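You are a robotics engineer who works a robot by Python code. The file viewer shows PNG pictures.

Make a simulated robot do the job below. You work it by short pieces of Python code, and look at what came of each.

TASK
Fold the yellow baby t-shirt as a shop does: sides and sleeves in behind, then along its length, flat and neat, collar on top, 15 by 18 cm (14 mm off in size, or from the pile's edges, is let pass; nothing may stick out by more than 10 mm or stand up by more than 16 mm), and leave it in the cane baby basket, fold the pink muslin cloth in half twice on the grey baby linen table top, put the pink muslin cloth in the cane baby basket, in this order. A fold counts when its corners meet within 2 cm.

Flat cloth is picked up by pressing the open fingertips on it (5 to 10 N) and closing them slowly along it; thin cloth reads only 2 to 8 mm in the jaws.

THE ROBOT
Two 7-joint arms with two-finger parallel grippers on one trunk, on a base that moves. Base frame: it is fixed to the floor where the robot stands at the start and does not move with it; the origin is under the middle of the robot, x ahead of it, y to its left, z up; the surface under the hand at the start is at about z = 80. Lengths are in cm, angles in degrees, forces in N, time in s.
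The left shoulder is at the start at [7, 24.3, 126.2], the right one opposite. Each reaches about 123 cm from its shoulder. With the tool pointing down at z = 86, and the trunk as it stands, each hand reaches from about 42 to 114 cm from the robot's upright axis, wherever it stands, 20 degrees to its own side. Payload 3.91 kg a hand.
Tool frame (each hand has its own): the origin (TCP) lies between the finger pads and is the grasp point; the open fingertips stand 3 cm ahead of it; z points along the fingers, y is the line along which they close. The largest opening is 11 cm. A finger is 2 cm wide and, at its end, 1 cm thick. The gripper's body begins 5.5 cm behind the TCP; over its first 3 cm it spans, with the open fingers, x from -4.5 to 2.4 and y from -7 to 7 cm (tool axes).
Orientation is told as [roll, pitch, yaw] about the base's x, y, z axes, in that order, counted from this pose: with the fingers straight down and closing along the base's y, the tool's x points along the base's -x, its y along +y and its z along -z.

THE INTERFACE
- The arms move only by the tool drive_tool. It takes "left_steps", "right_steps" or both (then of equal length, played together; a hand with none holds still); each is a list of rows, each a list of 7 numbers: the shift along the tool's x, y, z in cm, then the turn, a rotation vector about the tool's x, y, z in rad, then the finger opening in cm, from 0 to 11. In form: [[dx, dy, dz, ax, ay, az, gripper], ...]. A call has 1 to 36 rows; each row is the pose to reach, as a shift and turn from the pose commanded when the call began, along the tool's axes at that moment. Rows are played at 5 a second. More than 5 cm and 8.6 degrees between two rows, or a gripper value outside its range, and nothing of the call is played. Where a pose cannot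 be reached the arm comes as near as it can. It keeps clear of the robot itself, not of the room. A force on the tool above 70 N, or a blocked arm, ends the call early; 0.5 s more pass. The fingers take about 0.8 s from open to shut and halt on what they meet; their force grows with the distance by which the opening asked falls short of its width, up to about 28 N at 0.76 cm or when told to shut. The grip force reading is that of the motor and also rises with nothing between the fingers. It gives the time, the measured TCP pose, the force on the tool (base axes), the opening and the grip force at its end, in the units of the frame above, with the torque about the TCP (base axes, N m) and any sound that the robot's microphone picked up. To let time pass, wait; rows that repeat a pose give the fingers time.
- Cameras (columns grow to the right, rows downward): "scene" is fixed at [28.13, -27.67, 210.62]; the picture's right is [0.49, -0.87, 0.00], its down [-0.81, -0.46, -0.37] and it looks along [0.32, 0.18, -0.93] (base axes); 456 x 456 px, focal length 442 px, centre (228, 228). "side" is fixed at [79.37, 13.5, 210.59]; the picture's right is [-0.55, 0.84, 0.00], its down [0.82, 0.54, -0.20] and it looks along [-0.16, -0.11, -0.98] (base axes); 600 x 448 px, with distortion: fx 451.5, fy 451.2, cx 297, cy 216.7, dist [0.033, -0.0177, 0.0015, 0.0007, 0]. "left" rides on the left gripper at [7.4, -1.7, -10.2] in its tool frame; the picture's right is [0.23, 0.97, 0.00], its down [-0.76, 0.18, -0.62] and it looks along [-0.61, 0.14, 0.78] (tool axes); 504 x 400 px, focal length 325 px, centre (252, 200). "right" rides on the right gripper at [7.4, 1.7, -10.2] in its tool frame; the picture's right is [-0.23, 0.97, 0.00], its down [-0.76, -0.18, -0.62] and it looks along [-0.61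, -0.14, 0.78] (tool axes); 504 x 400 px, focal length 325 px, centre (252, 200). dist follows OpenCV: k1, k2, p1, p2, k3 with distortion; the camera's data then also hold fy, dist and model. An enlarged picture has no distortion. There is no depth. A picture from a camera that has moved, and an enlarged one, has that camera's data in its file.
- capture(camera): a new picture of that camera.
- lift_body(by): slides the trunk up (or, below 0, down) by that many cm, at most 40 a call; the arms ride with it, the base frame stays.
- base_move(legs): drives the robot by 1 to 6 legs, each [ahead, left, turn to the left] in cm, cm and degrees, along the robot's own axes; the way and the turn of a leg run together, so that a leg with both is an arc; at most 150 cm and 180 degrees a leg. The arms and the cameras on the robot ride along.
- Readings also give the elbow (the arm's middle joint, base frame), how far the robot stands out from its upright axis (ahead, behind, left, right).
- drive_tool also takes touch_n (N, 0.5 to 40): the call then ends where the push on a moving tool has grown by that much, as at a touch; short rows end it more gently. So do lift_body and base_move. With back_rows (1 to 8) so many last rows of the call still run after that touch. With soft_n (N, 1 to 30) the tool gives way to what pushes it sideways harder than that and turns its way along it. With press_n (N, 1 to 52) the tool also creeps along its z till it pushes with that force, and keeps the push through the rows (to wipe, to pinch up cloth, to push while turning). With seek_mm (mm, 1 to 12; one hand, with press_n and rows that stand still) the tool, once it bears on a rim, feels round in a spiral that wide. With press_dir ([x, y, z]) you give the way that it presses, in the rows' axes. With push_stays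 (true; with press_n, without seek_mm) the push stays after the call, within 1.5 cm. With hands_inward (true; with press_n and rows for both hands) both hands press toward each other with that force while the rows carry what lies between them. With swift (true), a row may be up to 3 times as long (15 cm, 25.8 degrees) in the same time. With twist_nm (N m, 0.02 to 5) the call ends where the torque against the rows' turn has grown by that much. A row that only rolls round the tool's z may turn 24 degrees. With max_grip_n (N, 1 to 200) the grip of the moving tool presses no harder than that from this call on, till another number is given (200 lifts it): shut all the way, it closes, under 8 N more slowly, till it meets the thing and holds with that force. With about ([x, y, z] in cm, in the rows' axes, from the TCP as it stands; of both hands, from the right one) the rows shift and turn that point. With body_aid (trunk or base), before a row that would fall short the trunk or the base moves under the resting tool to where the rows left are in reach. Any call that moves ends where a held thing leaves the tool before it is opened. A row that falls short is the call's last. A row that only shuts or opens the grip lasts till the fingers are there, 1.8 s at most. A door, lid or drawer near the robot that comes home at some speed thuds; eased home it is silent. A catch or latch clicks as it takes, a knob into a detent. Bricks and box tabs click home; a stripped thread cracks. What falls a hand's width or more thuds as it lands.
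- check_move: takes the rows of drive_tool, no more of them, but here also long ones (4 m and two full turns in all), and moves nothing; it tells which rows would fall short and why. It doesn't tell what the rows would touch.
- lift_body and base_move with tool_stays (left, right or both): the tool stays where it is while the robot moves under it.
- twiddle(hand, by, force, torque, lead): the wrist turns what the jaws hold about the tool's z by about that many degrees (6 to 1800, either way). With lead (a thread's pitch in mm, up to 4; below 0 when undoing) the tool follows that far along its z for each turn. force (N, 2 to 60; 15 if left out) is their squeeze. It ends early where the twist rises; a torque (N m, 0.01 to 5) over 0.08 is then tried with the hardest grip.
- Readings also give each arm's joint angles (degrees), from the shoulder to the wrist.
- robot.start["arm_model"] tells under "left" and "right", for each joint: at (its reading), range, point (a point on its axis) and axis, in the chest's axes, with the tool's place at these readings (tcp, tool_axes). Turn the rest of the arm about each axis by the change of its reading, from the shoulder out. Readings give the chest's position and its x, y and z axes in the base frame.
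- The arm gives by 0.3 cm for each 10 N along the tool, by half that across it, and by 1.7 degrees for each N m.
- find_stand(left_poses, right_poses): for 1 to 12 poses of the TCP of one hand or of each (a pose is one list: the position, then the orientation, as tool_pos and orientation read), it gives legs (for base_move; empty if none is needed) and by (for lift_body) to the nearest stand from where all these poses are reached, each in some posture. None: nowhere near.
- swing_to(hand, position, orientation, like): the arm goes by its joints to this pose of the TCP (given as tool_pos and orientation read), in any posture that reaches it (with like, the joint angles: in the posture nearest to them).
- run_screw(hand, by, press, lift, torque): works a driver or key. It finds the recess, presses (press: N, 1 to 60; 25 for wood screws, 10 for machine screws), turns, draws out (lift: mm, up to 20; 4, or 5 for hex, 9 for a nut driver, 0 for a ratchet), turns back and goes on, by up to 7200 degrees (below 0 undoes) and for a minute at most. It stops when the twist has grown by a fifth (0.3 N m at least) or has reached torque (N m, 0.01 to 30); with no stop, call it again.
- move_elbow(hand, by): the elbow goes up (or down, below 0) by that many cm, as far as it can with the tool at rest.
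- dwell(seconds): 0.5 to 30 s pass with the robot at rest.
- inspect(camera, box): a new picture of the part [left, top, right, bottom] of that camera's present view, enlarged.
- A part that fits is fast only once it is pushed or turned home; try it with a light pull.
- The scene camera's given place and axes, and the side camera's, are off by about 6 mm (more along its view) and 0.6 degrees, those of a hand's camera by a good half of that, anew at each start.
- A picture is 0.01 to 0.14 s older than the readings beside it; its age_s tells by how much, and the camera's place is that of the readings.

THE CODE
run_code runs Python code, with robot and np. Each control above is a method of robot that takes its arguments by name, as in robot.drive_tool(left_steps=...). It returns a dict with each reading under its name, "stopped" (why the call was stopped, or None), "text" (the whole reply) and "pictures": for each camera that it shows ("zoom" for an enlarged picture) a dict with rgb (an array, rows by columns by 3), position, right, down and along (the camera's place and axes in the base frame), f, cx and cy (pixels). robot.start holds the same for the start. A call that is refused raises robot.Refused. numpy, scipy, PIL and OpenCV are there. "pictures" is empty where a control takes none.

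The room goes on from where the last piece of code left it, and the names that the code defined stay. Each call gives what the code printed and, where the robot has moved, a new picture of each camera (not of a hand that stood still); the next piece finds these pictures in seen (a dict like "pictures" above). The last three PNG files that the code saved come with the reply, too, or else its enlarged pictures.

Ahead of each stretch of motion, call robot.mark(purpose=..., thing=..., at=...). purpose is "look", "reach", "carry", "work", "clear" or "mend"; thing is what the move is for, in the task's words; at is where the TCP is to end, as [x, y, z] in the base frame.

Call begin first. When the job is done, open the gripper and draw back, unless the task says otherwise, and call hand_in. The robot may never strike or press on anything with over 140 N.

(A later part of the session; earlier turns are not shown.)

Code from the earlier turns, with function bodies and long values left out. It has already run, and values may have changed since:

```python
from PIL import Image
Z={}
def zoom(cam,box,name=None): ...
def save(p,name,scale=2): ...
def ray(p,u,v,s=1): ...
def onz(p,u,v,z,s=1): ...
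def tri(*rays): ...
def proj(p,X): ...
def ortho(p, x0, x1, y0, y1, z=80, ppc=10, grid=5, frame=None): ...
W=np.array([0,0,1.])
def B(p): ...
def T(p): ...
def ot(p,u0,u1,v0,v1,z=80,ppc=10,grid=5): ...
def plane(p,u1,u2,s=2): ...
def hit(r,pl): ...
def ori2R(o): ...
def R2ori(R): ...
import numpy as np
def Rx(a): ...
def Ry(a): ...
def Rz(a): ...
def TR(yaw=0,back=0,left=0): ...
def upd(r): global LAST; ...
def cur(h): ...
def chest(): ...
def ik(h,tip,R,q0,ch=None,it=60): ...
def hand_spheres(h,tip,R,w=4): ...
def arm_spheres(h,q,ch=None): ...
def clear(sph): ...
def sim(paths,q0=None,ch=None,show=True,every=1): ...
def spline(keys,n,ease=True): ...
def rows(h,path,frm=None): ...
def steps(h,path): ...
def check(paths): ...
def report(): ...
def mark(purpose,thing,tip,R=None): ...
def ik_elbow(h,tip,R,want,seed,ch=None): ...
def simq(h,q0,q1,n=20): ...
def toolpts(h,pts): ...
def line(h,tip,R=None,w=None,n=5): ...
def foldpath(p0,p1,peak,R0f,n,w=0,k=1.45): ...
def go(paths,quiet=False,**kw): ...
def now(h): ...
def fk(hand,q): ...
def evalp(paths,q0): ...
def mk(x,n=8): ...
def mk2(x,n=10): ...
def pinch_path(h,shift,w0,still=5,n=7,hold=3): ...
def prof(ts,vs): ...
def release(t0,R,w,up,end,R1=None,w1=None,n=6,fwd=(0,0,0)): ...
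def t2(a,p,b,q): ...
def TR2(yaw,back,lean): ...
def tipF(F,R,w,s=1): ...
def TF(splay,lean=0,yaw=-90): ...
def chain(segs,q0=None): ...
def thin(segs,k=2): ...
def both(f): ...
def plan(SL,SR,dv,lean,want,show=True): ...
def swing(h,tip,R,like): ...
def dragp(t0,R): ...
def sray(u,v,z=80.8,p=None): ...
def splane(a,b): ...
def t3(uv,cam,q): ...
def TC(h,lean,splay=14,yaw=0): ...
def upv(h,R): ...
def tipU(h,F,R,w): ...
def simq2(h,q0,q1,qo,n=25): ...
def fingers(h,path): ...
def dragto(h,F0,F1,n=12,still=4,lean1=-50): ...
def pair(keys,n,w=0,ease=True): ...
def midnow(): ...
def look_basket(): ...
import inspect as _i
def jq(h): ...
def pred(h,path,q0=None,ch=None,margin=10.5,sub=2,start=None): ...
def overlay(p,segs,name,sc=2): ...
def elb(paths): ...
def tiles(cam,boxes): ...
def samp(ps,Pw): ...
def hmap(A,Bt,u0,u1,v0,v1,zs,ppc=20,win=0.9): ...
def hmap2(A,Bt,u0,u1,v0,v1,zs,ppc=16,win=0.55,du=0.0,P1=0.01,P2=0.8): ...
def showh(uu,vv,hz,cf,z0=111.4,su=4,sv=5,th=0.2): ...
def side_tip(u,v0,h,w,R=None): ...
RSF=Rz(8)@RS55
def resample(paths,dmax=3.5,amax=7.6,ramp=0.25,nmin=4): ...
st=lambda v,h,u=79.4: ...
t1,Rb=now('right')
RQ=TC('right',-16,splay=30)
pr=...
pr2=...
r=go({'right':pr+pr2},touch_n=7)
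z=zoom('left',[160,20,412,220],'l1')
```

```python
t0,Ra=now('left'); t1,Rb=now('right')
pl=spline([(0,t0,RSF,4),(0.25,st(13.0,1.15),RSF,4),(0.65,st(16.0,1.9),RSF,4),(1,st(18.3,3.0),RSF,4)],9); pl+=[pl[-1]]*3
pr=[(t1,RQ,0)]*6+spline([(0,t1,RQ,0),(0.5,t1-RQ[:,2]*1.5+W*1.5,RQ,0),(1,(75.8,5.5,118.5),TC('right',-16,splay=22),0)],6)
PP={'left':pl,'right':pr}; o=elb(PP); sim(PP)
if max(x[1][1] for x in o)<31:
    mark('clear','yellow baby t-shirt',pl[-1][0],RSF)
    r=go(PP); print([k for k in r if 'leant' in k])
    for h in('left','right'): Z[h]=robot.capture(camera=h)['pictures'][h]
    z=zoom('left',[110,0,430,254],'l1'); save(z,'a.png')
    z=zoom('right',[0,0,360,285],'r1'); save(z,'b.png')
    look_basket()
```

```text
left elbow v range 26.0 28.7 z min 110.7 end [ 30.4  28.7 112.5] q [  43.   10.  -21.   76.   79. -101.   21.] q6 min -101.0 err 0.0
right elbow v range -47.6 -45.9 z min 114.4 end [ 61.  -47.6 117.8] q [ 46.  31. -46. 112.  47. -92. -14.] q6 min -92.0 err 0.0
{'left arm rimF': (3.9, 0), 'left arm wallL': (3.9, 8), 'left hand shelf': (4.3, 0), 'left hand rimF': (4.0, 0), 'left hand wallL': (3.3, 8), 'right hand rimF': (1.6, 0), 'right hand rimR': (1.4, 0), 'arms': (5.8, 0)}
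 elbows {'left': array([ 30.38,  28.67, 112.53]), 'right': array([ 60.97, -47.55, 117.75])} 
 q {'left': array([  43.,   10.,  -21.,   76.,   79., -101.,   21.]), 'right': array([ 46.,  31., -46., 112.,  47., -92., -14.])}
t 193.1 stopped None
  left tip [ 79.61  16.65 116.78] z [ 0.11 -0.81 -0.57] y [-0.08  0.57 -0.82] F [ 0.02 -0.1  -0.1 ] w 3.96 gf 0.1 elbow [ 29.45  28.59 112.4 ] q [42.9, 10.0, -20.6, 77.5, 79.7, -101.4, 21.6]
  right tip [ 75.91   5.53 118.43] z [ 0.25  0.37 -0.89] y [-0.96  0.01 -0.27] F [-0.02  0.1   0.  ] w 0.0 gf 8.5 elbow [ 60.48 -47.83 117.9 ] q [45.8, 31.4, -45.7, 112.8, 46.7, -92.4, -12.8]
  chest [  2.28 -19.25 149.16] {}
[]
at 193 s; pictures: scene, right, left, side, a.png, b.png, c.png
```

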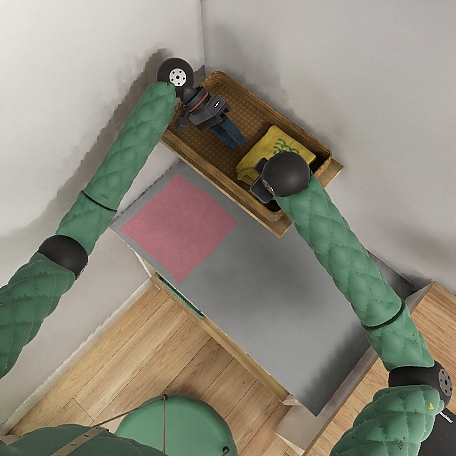

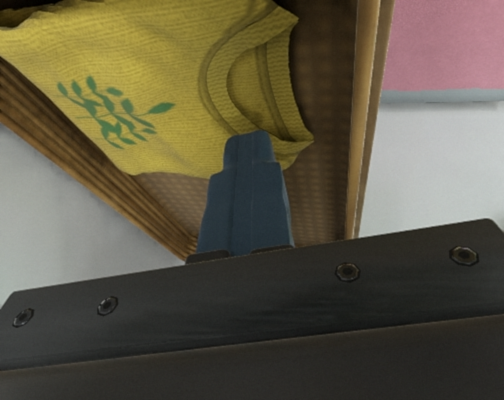

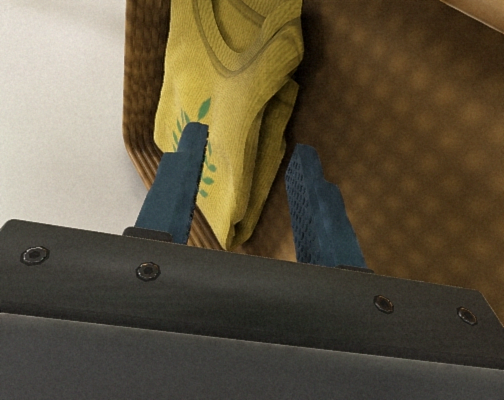

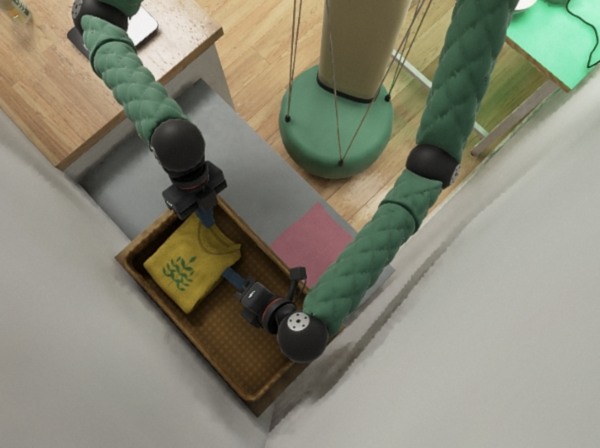

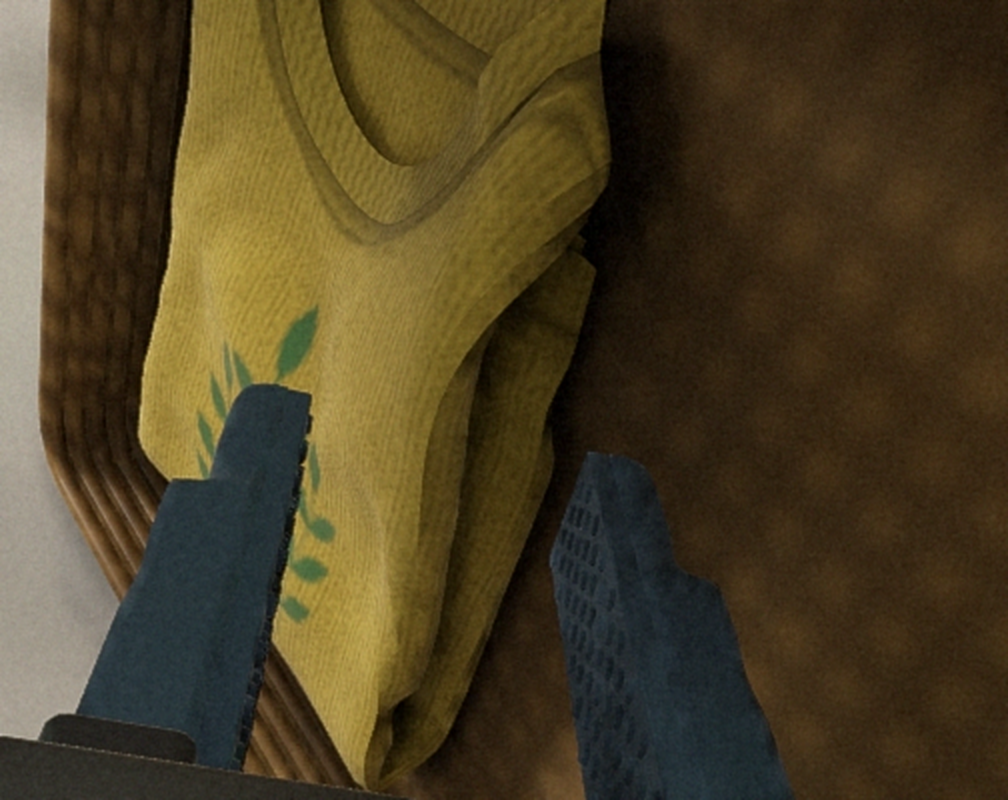

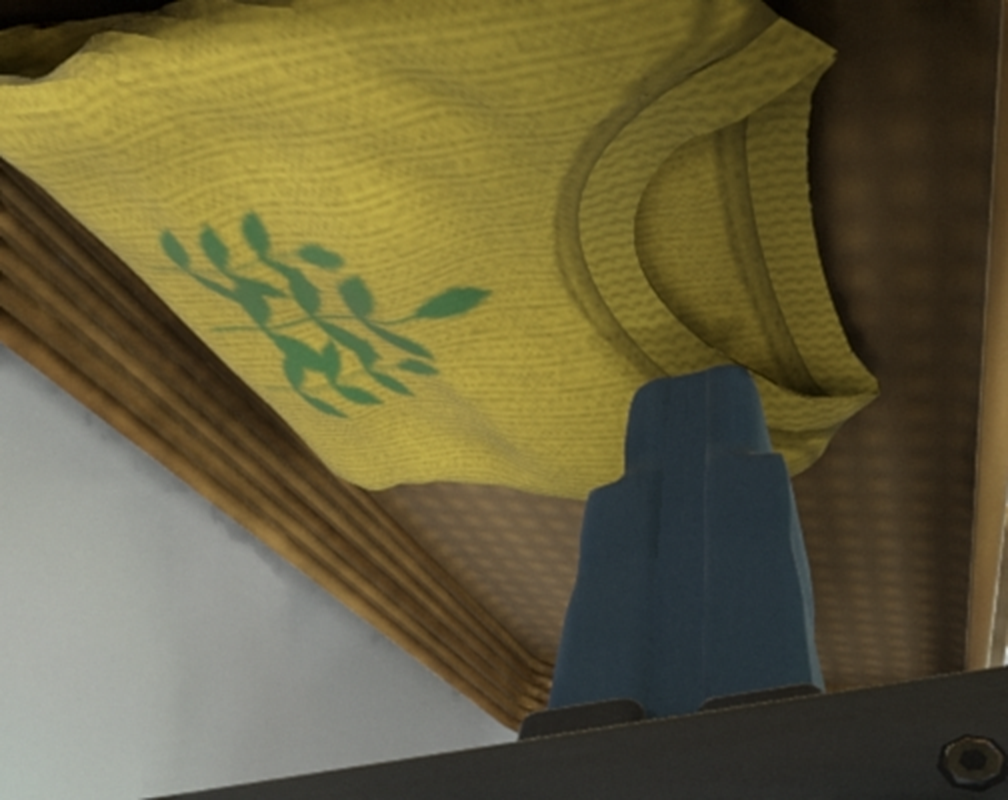

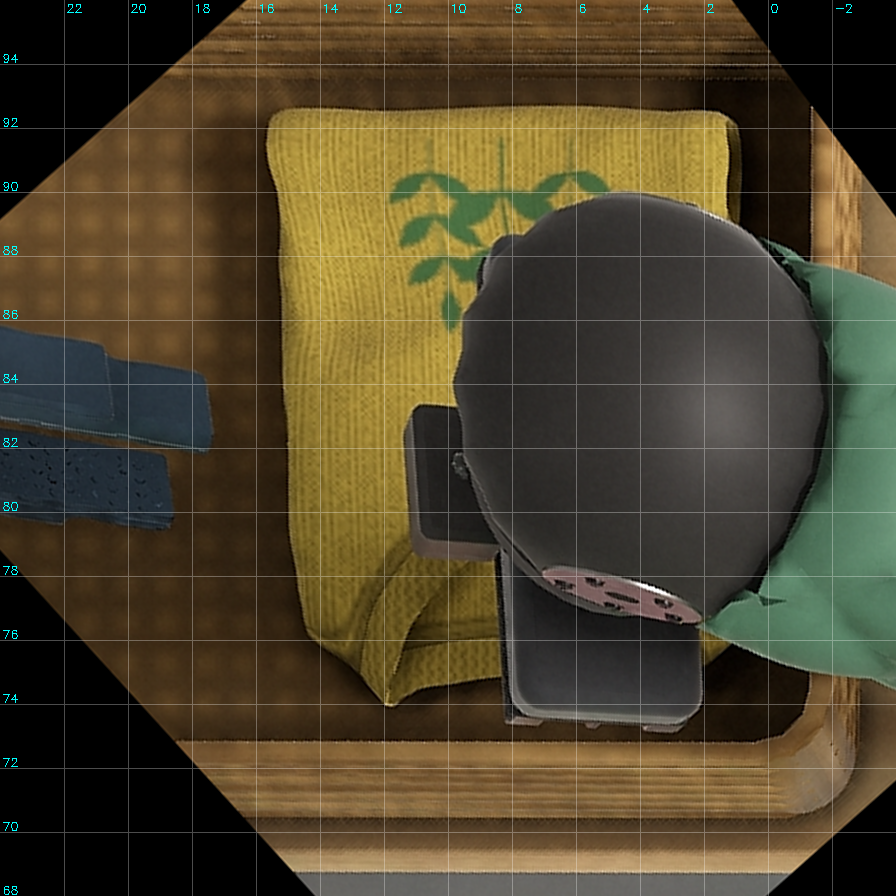

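```python
z=zoom('side',[135,195,255,325],'d1')
a=ot(z,71,95,-4,20,ppc=36,z=112.8,grid=2); Image.fromarray(np.clip((a/255.)**0.75*255,0,255).astype(np.uint8)).save('a.png')
z=zoom('scene',[260,160,320,225],'s3'); save(np.clip((z['rgb']/255.)**0.6*255,0,255).astype(np.uint8),'b.png')
TL=tiles('left',[[140,0,320,140],[140,120,320,260]]); TRr=tiles('right',[[0,0,189,150],[150,0,339,150],[30,100,219,250],[150,100,339,250]])
A=ot(Z['left'],72,96,-3,19,ppc=26,z=113.2,grid=2); Bq=ot(Z['right'],72,96,-3,19,ppc=26,z=113.2,grid=2)
Image.fromarray(np.hstack([A,Bq])).save('c.png')
res={}
for du in(-0.3,-0.15,0.0,0.15):
    res[du]=hmap2(TL,TRr,73.5,92.5,0,16,np.arange(111.8,115.8,0.05),du=du); print(du,res[du][3].mean())
showh(*res[max(res,key=lambda k:res[k][3].mean())])
```

```text
-0.3 0.22284366165117672
-0.15 0.23349983021430062
0.0 0.2561159969921198
0.15 0.3041058941408132
 92.0    .    .  0.9  2.0  1.5  0.5  0.4    .    .    .    .    .    .
 91.0    .  2.7  2.4  2.6  2.4    .  0.7    .    .    .  2.9  1.4    .
 90.0  2.9  2.8    .  2.7  2.7  0.5  0.6  0.4    .  2.7  2.8  0.5    .
 89.0    .  2.8  2.6  2.7  2.8  1.8  0.5  0.4  2.7  2.7  3.0  3.0    .
 88.0    .  2.7  2.6  2.5  2.5  1.5  0.7  0.6  2.8  2.8  3.0  3.1    .
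 87.0    .  2.6  2.6  2.3  2.3  2.3  1.2  3.3  2.6  2.6  2.7    .    .
 86.0  1.9  2.7  1.3  2.3  2.3  2.3  1.3  3.2  2.7  2.6  2.5  2.7    .
 85.0  1.8  1.8  1.5  1.5  2.5  1.8  1.9  2.8  2.9    .  2.4  2.6    .
 84.0  1.6    .  1.5    .  0.7  2.4  2.3  2.4  2.9  2.7  2.6  2.6    .
 83.0  1.7  2.4  1.3  1.0  0.7  2.1  2.0  2.1    .  2.5  2.6  2.6  2.4
 82.0    .  2.2  1.6  1.7  1.7  1.9  1.9  1.9  2.0  2.2  2.4  2.4    .
 81.0    .    .  2.6  1.1  1.7  1.9  1.8  1.7  1.9  2.1  2.2    .    .
 80.0    .    .    .  0.8  0.6  1.9  1.8  1.6  1.7  1.9    .  2.5    .
 79.0    .    .    .    .    .    .  1.4  1.2    .  1.9  2.1  2.5    .
 78.0    .    .    .    .  1.2  1.3  0.9  0.9  1.2  1.9  2.1    .    .
 77.0    .    .  1.5  0.8  1.4  1.0  0.8  0.8  1.0    .    .    .    .
 76.0    .  2.3  2.6    .    .  1.1  0.6    .    .    .    .    .    .
 75.0    .  3.1  1.9  1.2  0.5    .    .    .    .    .    .    .    .
 74.0    .    .    .    .    .    .    .    .    .    .    .    .    .
   v  15.5 14.2 13.0 11.8 10.5  9.2  8.0  6.8  5.5  4.2  3.0  1.8  0.5
at 193 s; pictures: a.png, b.png, c.png
```

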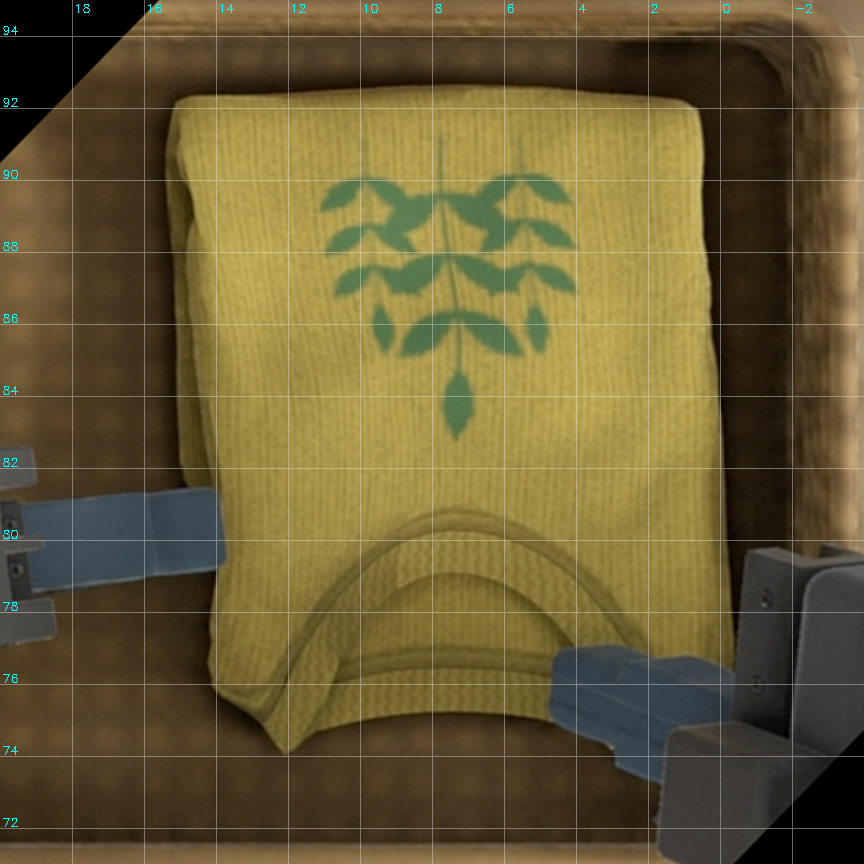

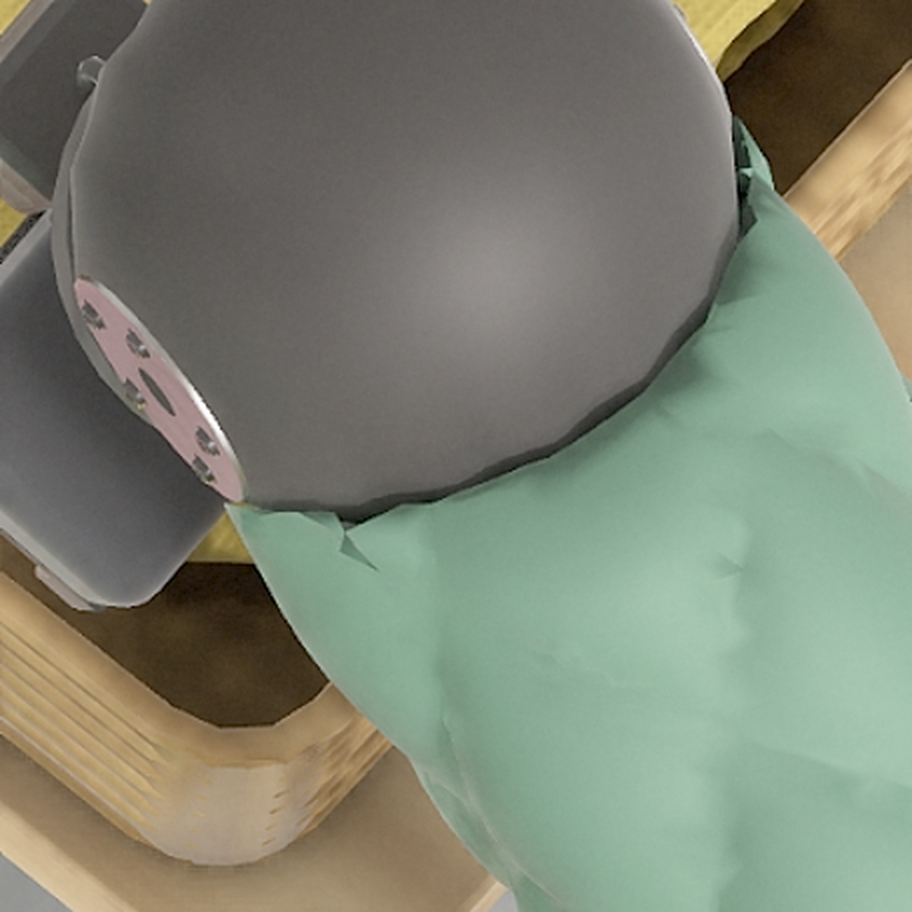

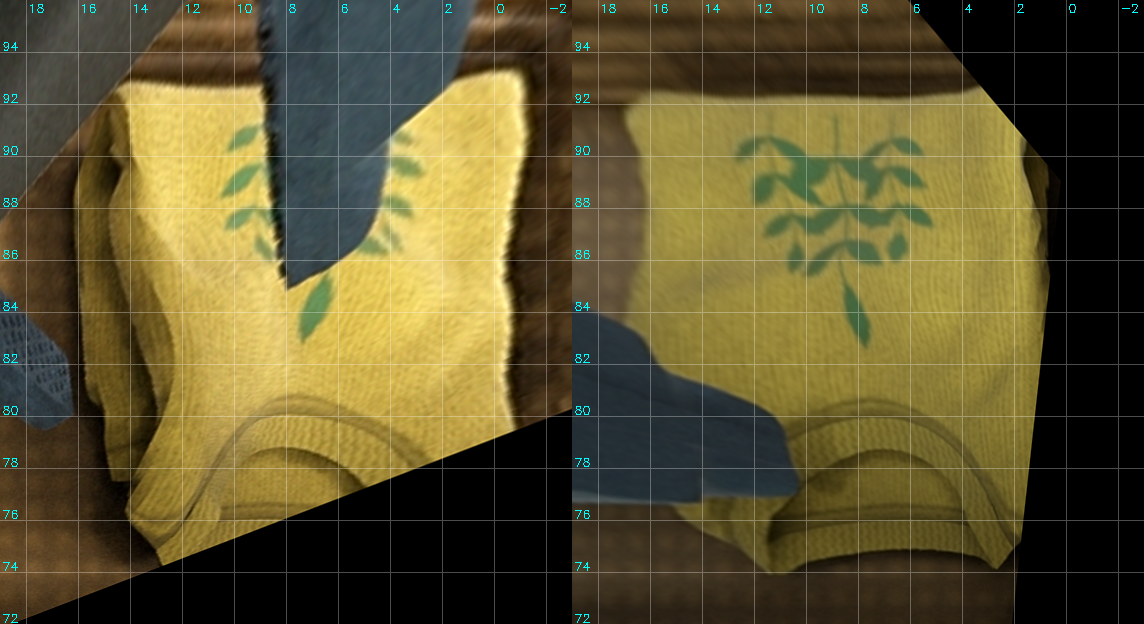

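```python
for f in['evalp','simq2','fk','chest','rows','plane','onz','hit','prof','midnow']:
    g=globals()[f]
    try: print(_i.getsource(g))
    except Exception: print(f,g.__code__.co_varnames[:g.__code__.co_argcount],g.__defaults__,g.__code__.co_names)
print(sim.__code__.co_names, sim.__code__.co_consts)
z=zoom('scene',[110,165,245,290],'pk'); Image.fromarray(ot(z,44,80,8,44,ppc=25,z=80.1,grid=2)).save('a.png')
for h in('left','right'):
    pts,axs,tcp,Rc=fk(h,jq(h)); c,C_=chest(); print(h,[(C_@p+c).round(1).tolist() for p in pts],(C_@tcp+c).round(1))
```

```text
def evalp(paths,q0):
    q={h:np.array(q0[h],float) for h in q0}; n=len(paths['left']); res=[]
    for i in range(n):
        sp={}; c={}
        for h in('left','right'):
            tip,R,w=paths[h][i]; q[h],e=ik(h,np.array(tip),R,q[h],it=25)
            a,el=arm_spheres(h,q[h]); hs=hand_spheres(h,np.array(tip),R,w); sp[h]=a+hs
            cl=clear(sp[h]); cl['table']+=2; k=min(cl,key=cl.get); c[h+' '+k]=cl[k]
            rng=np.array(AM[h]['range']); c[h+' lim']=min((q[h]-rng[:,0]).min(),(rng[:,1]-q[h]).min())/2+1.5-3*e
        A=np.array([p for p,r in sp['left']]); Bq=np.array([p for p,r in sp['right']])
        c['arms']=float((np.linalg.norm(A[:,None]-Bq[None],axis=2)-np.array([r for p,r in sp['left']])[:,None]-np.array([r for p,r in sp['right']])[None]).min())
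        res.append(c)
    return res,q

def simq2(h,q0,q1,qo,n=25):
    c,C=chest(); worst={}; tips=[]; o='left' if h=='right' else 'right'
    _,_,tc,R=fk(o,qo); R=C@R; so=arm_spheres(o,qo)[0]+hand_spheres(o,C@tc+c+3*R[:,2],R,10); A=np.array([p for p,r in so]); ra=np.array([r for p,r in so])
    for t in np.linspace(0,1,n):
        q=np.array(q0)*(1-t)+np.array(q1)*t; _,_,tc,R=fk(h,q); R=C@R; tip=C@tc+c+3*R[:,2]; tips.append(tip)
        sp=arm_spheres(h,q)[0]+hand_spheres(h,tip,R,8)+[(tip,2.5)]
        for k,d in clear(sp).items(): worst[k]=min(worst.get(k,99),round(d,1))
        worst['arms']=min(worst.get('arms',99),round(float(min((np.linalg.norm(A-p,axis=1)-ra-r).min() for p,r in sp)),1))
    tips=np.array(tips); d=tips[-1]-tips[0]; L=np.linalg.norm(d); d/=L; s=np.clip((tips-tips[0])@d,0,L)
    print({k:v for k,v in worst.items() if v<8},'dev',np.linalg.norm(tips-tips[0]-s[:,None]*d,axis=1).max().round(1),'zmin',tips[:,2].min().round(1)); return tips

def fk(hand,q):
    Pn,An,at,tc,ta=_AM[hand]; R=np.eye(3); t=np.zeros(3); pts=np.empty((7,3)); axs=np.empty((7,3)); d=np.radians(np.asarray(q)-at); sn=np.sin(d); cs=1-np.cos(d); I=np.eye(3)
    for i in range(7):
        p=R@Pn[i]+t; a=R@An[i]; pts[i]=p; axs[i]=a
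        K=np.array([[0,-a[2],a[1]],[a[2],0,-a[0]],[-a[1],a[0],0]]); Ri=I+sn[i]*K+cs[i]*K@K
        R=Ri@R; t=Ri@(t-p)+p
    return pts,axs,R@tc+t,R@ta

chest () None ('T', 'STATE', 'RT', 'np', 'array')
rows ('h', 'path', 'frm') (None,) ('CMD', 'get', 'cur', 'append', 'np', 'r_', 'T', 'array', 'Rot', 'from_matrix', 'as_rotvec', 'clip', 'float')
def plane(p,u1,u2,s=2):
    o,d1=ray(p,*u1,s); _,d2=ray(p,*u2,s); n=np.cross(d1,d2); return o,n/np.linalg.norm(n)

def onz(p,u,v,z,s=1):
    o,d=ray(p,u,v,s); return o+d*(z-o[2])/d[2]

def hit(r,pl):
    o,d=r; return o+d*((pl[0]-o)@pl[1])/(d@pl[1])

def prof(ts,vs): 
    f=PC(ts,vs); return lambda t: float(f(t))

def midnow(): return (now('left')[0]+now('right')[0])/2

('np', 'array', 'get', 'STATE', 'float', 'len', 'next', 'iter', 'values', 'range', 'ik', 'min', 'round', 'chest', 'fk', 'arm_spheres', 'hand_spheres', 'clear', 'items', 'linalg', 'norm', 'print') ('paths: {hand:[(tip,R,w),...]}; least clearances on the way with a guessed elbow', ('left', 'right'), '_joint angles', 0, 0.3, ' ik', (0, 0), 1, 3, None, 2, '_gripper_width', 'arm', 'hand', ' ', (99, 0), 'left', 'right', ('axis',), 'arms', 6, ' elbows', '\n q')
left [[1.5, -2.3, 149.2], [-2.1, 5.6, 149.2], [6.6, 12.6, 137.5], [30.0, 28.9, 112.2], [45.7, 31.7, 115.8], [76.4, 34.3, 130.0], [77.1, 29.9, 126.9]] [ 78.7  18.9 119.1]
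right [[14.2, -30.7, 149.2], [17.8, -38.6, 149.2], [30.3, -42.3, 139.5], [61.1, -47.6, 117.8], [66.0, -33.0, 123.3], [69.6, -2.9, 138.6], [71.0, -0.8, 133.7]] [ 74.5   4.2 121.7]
at 193 s; pictures: a.png
```

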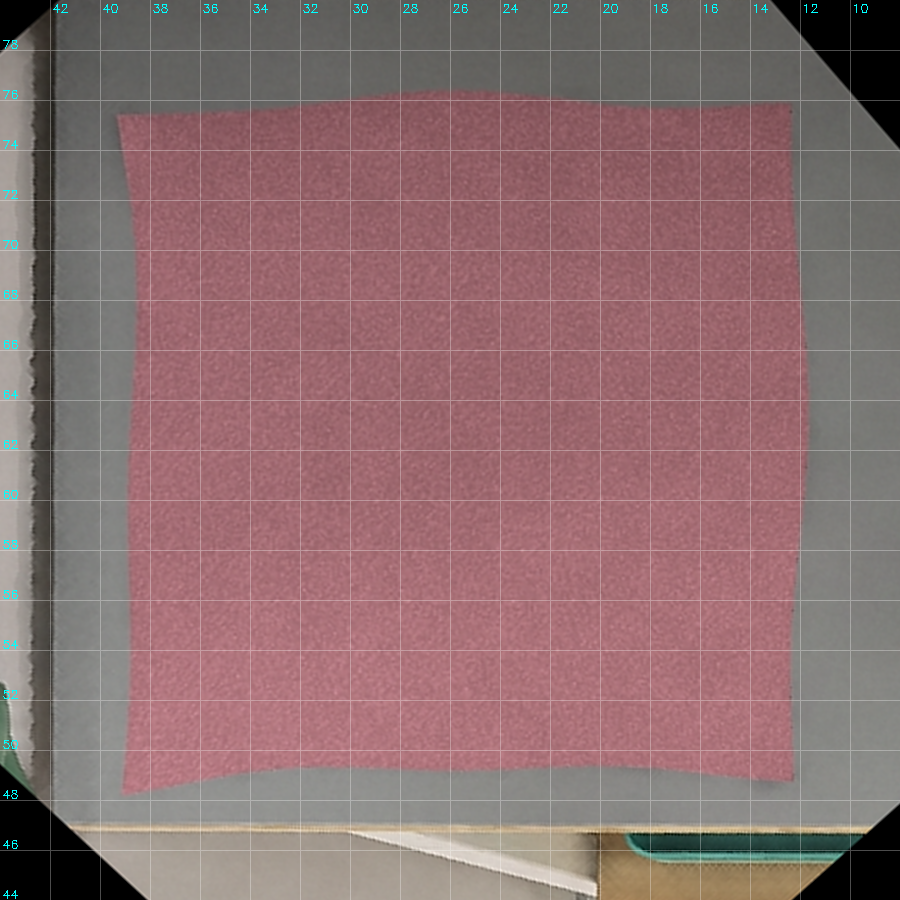

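```python
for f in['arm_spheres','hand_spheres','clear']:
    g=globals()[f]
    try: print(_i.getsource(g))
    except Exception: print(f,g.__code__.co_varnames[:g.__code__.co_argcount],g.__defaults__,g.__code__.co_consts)
sp,el=arm_spheres('left',jq('left')); print([(p.round(0).tolist(),round(r,1)) for p,r in sp])
print([(p.round(1).tolist(),r) for p,r in hand_spheres('left',np.zeros(3),np.eye(3),4)])
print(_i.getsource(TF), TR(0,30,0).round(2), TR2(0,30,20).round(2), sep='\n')
```

```text
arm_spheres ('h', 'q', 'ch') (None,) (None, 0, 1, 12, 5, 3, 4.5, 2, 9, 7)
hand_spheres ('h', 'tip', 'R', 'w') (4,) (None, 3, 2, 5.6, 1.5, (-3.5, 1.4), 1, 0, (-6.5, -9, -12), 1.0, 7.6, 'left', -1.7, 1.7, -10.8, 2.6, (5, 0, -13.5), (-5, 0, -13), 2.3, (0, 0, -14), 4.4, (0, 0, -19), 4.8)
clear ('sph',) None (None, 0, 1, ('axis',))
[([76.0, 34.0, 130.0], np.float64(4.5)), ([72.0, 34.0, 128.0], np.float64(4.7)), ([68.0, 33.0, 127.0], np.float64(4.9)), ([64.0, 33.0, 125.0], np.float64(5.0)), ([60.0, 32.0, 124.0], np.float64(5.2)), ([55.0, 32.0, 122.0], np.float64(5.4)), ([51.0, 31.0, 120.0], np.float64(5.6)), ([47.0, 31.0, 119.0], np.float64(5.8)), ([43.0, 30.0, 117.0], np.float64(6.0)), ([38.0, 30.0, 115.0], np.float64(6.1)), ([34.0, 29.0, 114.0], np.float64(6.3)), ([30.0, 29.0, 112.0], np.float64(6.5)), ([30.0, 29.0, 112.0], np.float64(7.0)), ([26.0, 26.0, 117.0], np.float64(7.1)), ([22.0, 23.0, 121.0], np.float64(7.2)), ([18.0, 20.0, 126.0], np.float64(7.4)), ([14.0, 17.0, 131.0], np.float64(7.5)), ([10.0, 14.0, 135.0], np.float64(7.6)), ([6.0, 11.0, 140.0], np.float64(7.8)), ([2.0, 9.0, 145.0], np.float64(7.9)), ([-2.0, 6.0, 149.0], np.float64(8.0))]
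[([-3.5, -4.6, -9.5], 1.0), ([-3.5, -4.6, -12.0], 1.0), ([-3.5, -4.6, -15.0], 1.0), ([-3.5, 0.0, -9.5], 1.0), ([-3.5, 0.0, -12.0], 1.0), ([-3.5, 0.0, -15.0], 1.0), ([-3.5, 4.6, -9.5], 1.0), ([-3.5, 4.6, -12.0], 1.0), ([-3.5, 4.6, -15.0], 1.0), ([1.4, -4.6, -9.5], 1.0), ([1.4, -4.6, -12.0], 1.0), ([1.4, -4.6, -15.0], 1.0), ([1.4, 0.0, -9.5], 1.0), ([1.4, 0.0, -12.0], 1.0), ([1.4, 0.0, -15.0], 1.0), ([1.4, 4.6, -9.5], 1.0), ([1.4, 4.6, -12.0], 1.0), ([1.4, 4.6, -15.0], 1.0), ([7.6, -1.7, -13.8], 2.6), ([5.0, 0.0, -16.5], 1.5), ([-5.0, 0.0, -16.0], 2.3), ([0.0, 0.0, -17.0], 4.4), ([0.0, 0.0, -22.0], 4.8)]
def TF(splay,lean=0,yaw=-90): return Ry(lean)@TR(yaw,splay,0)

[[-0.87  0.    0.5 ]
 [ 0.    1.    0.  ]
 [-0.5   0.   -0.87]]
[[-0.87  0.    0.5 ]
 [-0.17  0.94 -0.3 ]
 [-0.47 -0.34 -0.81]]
at 193 s; pictures: none, as the robot has not moved
```

```python
def ev(paths,q0=None,ch=None,thr=5,show=True,every=1):
    ch=ch or chest(); q0=q0 or {h:jq(h) for h in('left','right')}; n=len(next(iter(paths.values()))); worst={}; O={}
    for h in paths: O[h]=pred(h,paths[h],q0[h],ch)
    for i in range(0,n,every):
        sp={}
        for h in('left','right'):
            if h in paths: q,e,er=O[h][i]; tip,R,w=paths[h][i]
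            else:
                q=q0[h]; pts,_,tc,R=fk(h,q); R=ch[1]@R; tip=ch[1]@tc+ch[0]+3*R[:,2]; e=ch[1]@pts[3]+ch[0]; w=4; er=0
            a=arm_spheres(h,q,ch)[0]+[(e,7.4)]; hs=hand_spheres(h,np.array(tip),R,w); sp[h]=a+hs
            for nm,s_ in(('arm',a),('hand',hs)):
                for k,d in clear(s_).items():
                    key=h[0]+' '+nm+' '+k
                    if d<worst.get(key,(99,0))[0]: worst[key]=(round(float(d),1),i)
            if er>0.3: worst[h[0]+' IKERR']=(-round(float(er),1),i)
        A=np.array([p for p,r in sp['left']]); Bq=np.array([p for p,r in sp['right']])
        d=float((np.linalg.norm(A[:,None]-Bq[None],axis=2)-np.array([r for p,r in sp['left']])[:,None]-np.array([r for p,r in sp['right']])[None]).min())
        if d<worst.get('arms',(99,0))[0]: worst['arms']=(round(d,1),i)
    if show:
        print({k:v for k,v in worst.items() if v[0]<thr})
        for h in paths:
            E=np.array([x[1] for x in O[h]]); Q=np.array([x[0] for x in O[h]])
            print('  ',h,'elbow v',E[:,1].min().round(1),E[:,1].max().round(1),'z',E[:,2].min().round(1),E[:,2].max().round(1),'end',E[-1].round(),'q',Q[-1].round(),'q4max',Q[:,3].max().round())
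    qe=dict(q0); qe.update({h:O[h][-1][0] for h in paths}); return qe,worst,O
def keys2(kl,kr,n,ease=False): return {'left':spline(kl,n,ease),'right':spline(kr,n,ease)}
c0,C0=chest()
tl,Rl=now('left'); tr_,Rr=now('right')
for dz in(0,-10,-20):
  for d in(26,):
    print('=== trunk',dz,'d',d); ch=(c0+W*dz,C0)
    RN=TR2(0,20,0); RFa=TR2(0,30,0)
    A=keys2([(0,tl+W*dz,Rl,4),(0.3,(66,18,122+dz),TR2(8,15,35),3),(0.6,(55,14,105+dz/2),TR2(0,20,12),2),(1,(49.6,13.5,81),RN,2)],
            [(0,tr_+W*dz,Rr,0),(0.3,(62,-3,120+dz),TR(60,0,0)@np.eye(3),1),(0.6,(62,0,100),TR2(20,35,0),2),(0.85,(72,10,86),RFa,2),(1,(75.4,13.5,81),RFa,2)],16)
    qe,_,_=ev(A,ch=ch,show=False); print(qe)
    Bp=keys2([(0,(49.6,13.5,81),RN,0),(1,(50.1,13.5-d,82),TR2(0,20,-10),0)],[(0,(75.4,13.5,81),RFa,0),(1,(75.9,13.5-d,82),TR2(0,30,-10),0)],5)
    qe,_,_=ev(Bp,qe,ch)
    F1_={'left':foldpath((50.1,13.5-d,82),(50.1,39.5-d,81),9.5,lambda s:TR2(0,20+15*np.sin(np.pi*s),-10+40*s),10),'right':foldpath((75.9,13.5-d,82),(75.9,39.5-d,81),9.5,lambda s:TR2(0,30+17*np.sin(np.pi*s),-10+40*s),10)}
    qe,_,_=ev(F1_,qe,ch)
    vl=39-d-1.2; vr=39-d-12.3
    G=keys2([(0,(50.1,39.5-d,81),TR2(0,20,30),2),(0.4,(55,vl+3,90),TR(-35,5,15),2),(1,(74.6,vl,81),TC('left',0,splay=16),2)],
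            [(0,(75.9,39.5-d,81),TR2(0,30,30),2),(0.4,(72,vr,85),TR(40,25,0),2),(1,(74.6,vr,81),TC('right',0,splay=16),2)],12)
    qe,_,_=ev(G,qe,ch)
    F2={h:foldpath((74.6,v,81),(48.6,v,81),9,lambda s,h=h:TC(h,-40*min(1,s*2.5),splay=16),10) for h,v in(('left',vl),('right',vr))}
    qe,_,_=ev(F2,qe,ch)
```

```text
=== trunk 0 d 26
{'left': array([  9.04,  31.67, -46.32, 110.66,  19.23, -74.57,  26.41]), 'right': array([ 42.08,  16.4 , -73.42,  78.1 ,  14.72, -78.45,  88.27])}
{'l arm wallL': (4.9, 0), 'r arm shelf': (4.3, 0), 'r hand shelf': (4.6, 2)}
   left elbow v 15.6 30.2 z 96.3 100.9 end [ 4. 16. 96.] q [  9.  10. -63. 107.  -7. -92.  37.] q4max 111.0
   right elbow v -62.2 -40.6 z 110.5 115.4 end [ 53. -62. 115.] q [ 32.  45. -69. 102.  16. -64.  93.] q4max 102.0
{'l arm wallL': (-3.4, 9), 'r hand shelf': (1.5, 4), 'r hand rimF': (3.3, 4), 'r hand rimR': (4.0, 3), 'r hand table': (4.2, 9)}
   left elbow v 17.0 38.5 z 96.5 106.2 end [ -5.  39. 106.] q [ 11.  38. -45. 104.  57. -57.  17.] q4max 123.0
   right elbow v -61.3 -23.7 z 111.6 115.2 end [ 54. -24. 112.] q [ 45.   5. -76.  61.  11. -99.  73.] q4max 104.0
{'l arm shelf': (-2.2, 9), 'l arm rimF': (-0.5, 9), 'l arm wallL': (-7.9, 3), 'l hand shelf': (-2.5, 9), 'l hand rimF': (-0.8, 9), 'r arm shelf': (-0.1, 6), 'r arm rimF': (2.8, 6), 'r arm rimR': (2.8, 6), 'r hand shelf': (-0.4, 7), 'r hand rimF': (2.5, 6), 'r hand rimR': (2.5, 6)}
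   left elbow v 32.7 43.0 z 107.7 113.2 end [ 28.  33. 113.] q [ 46.  17. -67.  67.  64. -75. -72.] q4max 108.0
   right elbow v -54.7 -33.3 z 110.8 120.0 end [ 62. -50. 120.] q [ 50.  36. -84.  86.  62. -56. -14.] q4max 100.0
{'l arm shelf': (-0.0, 0), 'l arm rimF': (1.8, 0), 'l arm wallL': (-8.2, 6), 'l hand shelf': (-0.2, 1), 'l hand rimF': (1.5, 0), 'r arm shelf': (0.1, 1), 'r arm rimF': (2.3, 0), 'r arm rimR': (2.3, 0), 'r hand shelf': (-0.2, 1), 'r hand rimF': (2.0, 0), 'r hand rimR': (2.0, 0)}
   left elbow v 34.9 43.3 z 109.7 112.8 end [ -7.  42. 110.] q [ 13.  44. -59. 111.  23. -37. -57.] q4max 113.0
   right elbow v -53.8 -51.1 z 108.8 120.3 end [ 52. -51. 109.] q [ 33.  32. -94. 112. -12. -82.  24.] q4max 116.0
=== trunk -10 d 26
{'left': array([ 12.85,  33.8 , -45.37, 120.07,  23.47, -84.38,  29.1 ]), 'right': array([ 46.73,  19.38, -73.09,  87.78,  19.57, -86.88,  88.38])}
{'l arm wallL': (2.0, 0), 'r arm shelf': (4.8, 0), 'r arm cabstuff': (1.6, 1), 'r hand shelf': (4.6, 2)}
   left elbow v 18.2 33.1 z 87.7 92.5 end [ 9. 18. 88.] q [  15.   11.  -65.  116.   -2. -103.   39.] q4max 121.0
   right elbow v -64.2 -42.0 z 104.1 109.4 end [ 55. -64. 109.] q [ 37.  49. -68. 111.  22. -71.  92.] q4max 111.0
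{'l arm wallL': (-4.2, 9), 'r arm shelf': (1.7, 9), 'r arm rimF': (3.6, 9), 'r arm rimR': (3.6, 9), 'r arm cabstuff': (4.3, 3), 'r hand shelf': (1.5, 4), 'r hand rimF': (3.3, 4), 'r hand rimR': (4.0, 3), 'r hand table': (4.2, 9)}
   left elbow v 19.4 39.3 z 87.8 96.9 end [-5. 39. 97.] q [ 11.  39. -39. 114.  57. -66.  23.] q4max 131.0
   right elbow v -63.0 -25.2 z 106.8 110.7 end [ 62. -25. 111.] q [  58.   10.  -89.   73.   30. -105.   82.] q4max 113.0
{'l arm shelf': (-2.2, 9), 'l arm rimF': (-0.5, 9), 'l arm wallL': (-8.7, 3), 'l hand shelf': (-2.5, 9), 'l hand rimF': (-0.8, 9), 'r arm shelf': (-0.1, 6), 'r arm rimF': (2.8, 6), 'r arm rimR': (2.8, 6), 'r hand shelf': (-0.4, 7), 'r hand rimF': (2.5, 6), 'r hand rimR': (2.5, 6)}
   left elbow v 35.3 43.8 z 98.4 105.1 end [ 28.  35. 105.] q [ 47.  19. -63.  77.  64. -83. -67.] q4max 116.0
   right elbow v -55.6 -33.9 z 111.0 119.5 end [ 67. -52. 119.] q [ 64.  40. -94.  95.  69. -55.  -7.] q4max 108.0
{'l arm shelf': (0.1, 1), 'l arm rimF': (1.8, 0), 'l arm wallL': (-10.4, 7), 'l hand shelf': (-0.2, 1), 'l hand rimF': (1.5, 0), 'r arm shelf': (0.1, 1), 'r arm rimF': (2.3, 0), 'r arm rimR': (2.3, 0), 'r arm cabstuff': (4.4, 9), 'r hand shelf': (-0.2, 1), 'r hand rimF': (2.0, 0), 'r hand rimR': (2.0, 0)}
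   left elbow v 37.1 45.5 z 101.8 104.6 end [ -7.  45. 102.] q [ 15.  48. -56. 122.  27. -46. -56.] q4max 123.0
   right elbow v -53.4 -47.0 z 107.4 119.9 end [ 61. -47. 107.] q [  50.   32. -106.  123.   -1.  -91.   32.] q4max 126.0
=== trunk -20 d 26
{'left': array([ 18.36,  34.62, -43.87, 127.69,  29.16, -94.36,  32.12]), 'right': array([ 56.33,  22.25, -77.75,  95.05,  28.93, -92.42,  92.49])}
{'l arm wallL': (-0.4, 0), 'r arm shelf': (4.6, 0), 'r arm cab': (2.9, 0), 'r arm cabstuff': (-1.3, 1), 'r hand shelf': (4.6, 2)}
   left elbow v 32.0 35.5 z 82.8 95.9 end [31. 32. 96.] q [  52.   15.  -91.  123.   30. -105.   74.] q4max 128.0
   right elbow v -65.2 -42.4 z 101.3 106.3 end [ 59. -65. 106.] q [ 48.  53. -73. 119.  30. -76.  95.] q4max 119.0
{'l arm wallL': (-15.4, 5), 'r arm shelf': (-2.2, 9), 'r arm rimF': (0.1, 8), 'r arm rimR': (0.1, 8), 'r arm cabstuff': (2.2, 3), 'r hand shelf': (1.5, 4), 'r hand rimF': (3.3, 4), 'r hand rimR': (4.0, 3), 'r hand table': (4.2, 9)}
   left elbow v 33.9 55.1 z 96.5 108.1 end [  5.  55. 108.] q [ 50.  55. -81. 122.  67. -47.  45.] q4max 138.0
   right elbow v -63.9 -24.5 z 105.6 114.1 end [ 68. -24. 113.] q [  74.   12. -102.   81.   49. -105.   90.] q4max 120.0
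{'l arm shelf': (-2.2, 9), 'l arm rimF': (-0.5, 9), 'l arm wallL': (-16.1, 7), 'l hand shelf': (-2.5, 9), 'l hand rimF': (-0.8, 9), 'r arm shelf': (-1.5, 0), 'r arm rimF': (1.3, 0), 'r arm rimR': (1.3, 0), 'r hand shelf': (-0.4, 7), 'r hand rimF': (2.5, 6), 'r hand rimR': (2.5, 6)}
   left elbow v 43.2 55.6 z 109.9 114.4 end [ 32.  43. 111.] q [ 68.  26. -87.  84.  85. -73. -58.] q4max 123.0
   right elbow v -55.4 -32.8 z 114.2 119.9 end [ 70. -52. 120.] q [  79.   42. -105.  102.   77.  -54.   -2.] q4max 114.0
{'l arm shelf': (-0.1, 0), 'l arm rimF': (1.7, 0), 'l arm wallL': (-15.3, 3), 'l hand shelf': (-0.2, 1), 'l hand rimF': (1.5, 0), 'r arm shelf': (0.1, 1), 'r arm rimF': (2.3, 0), 'r arm rimR': (2.3, 0), 'r arm wshelf': (4.6, 1), 'r hand shelf': (-0.2, 1), 'r hand rimF': (2.0, 0), 'r hand rimR': (2.0, 0)}
   left elbow v 45.2 54.8 z 106.0 111.1 end [  2.  54. 106.] q [ 45.  56. -84. 130.  25. -46. -33.] q4max 131.0
   right elbow v -52.8 -41.1 z 109.0 121.0 end [ 68. -41. 109.] q [  68.   29. -115.  132.   12.  -96.   42.] q4max 134.0
at 193 s; pictures: none, as the robot has not moved
```

```python
save(Z['cab_sd'],'a.png',1); save(Z['cab_sc'],'b.png',1)
pd=robot.capture(camera='side')['pictures']['side']
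Image.fromarray(ot(pd,-40,100,-110,45,ppc=6,z=90.5,grid=10)).save('c.png')
```

```text
at 193 s; pictures: a.png, b.png, c.png
```

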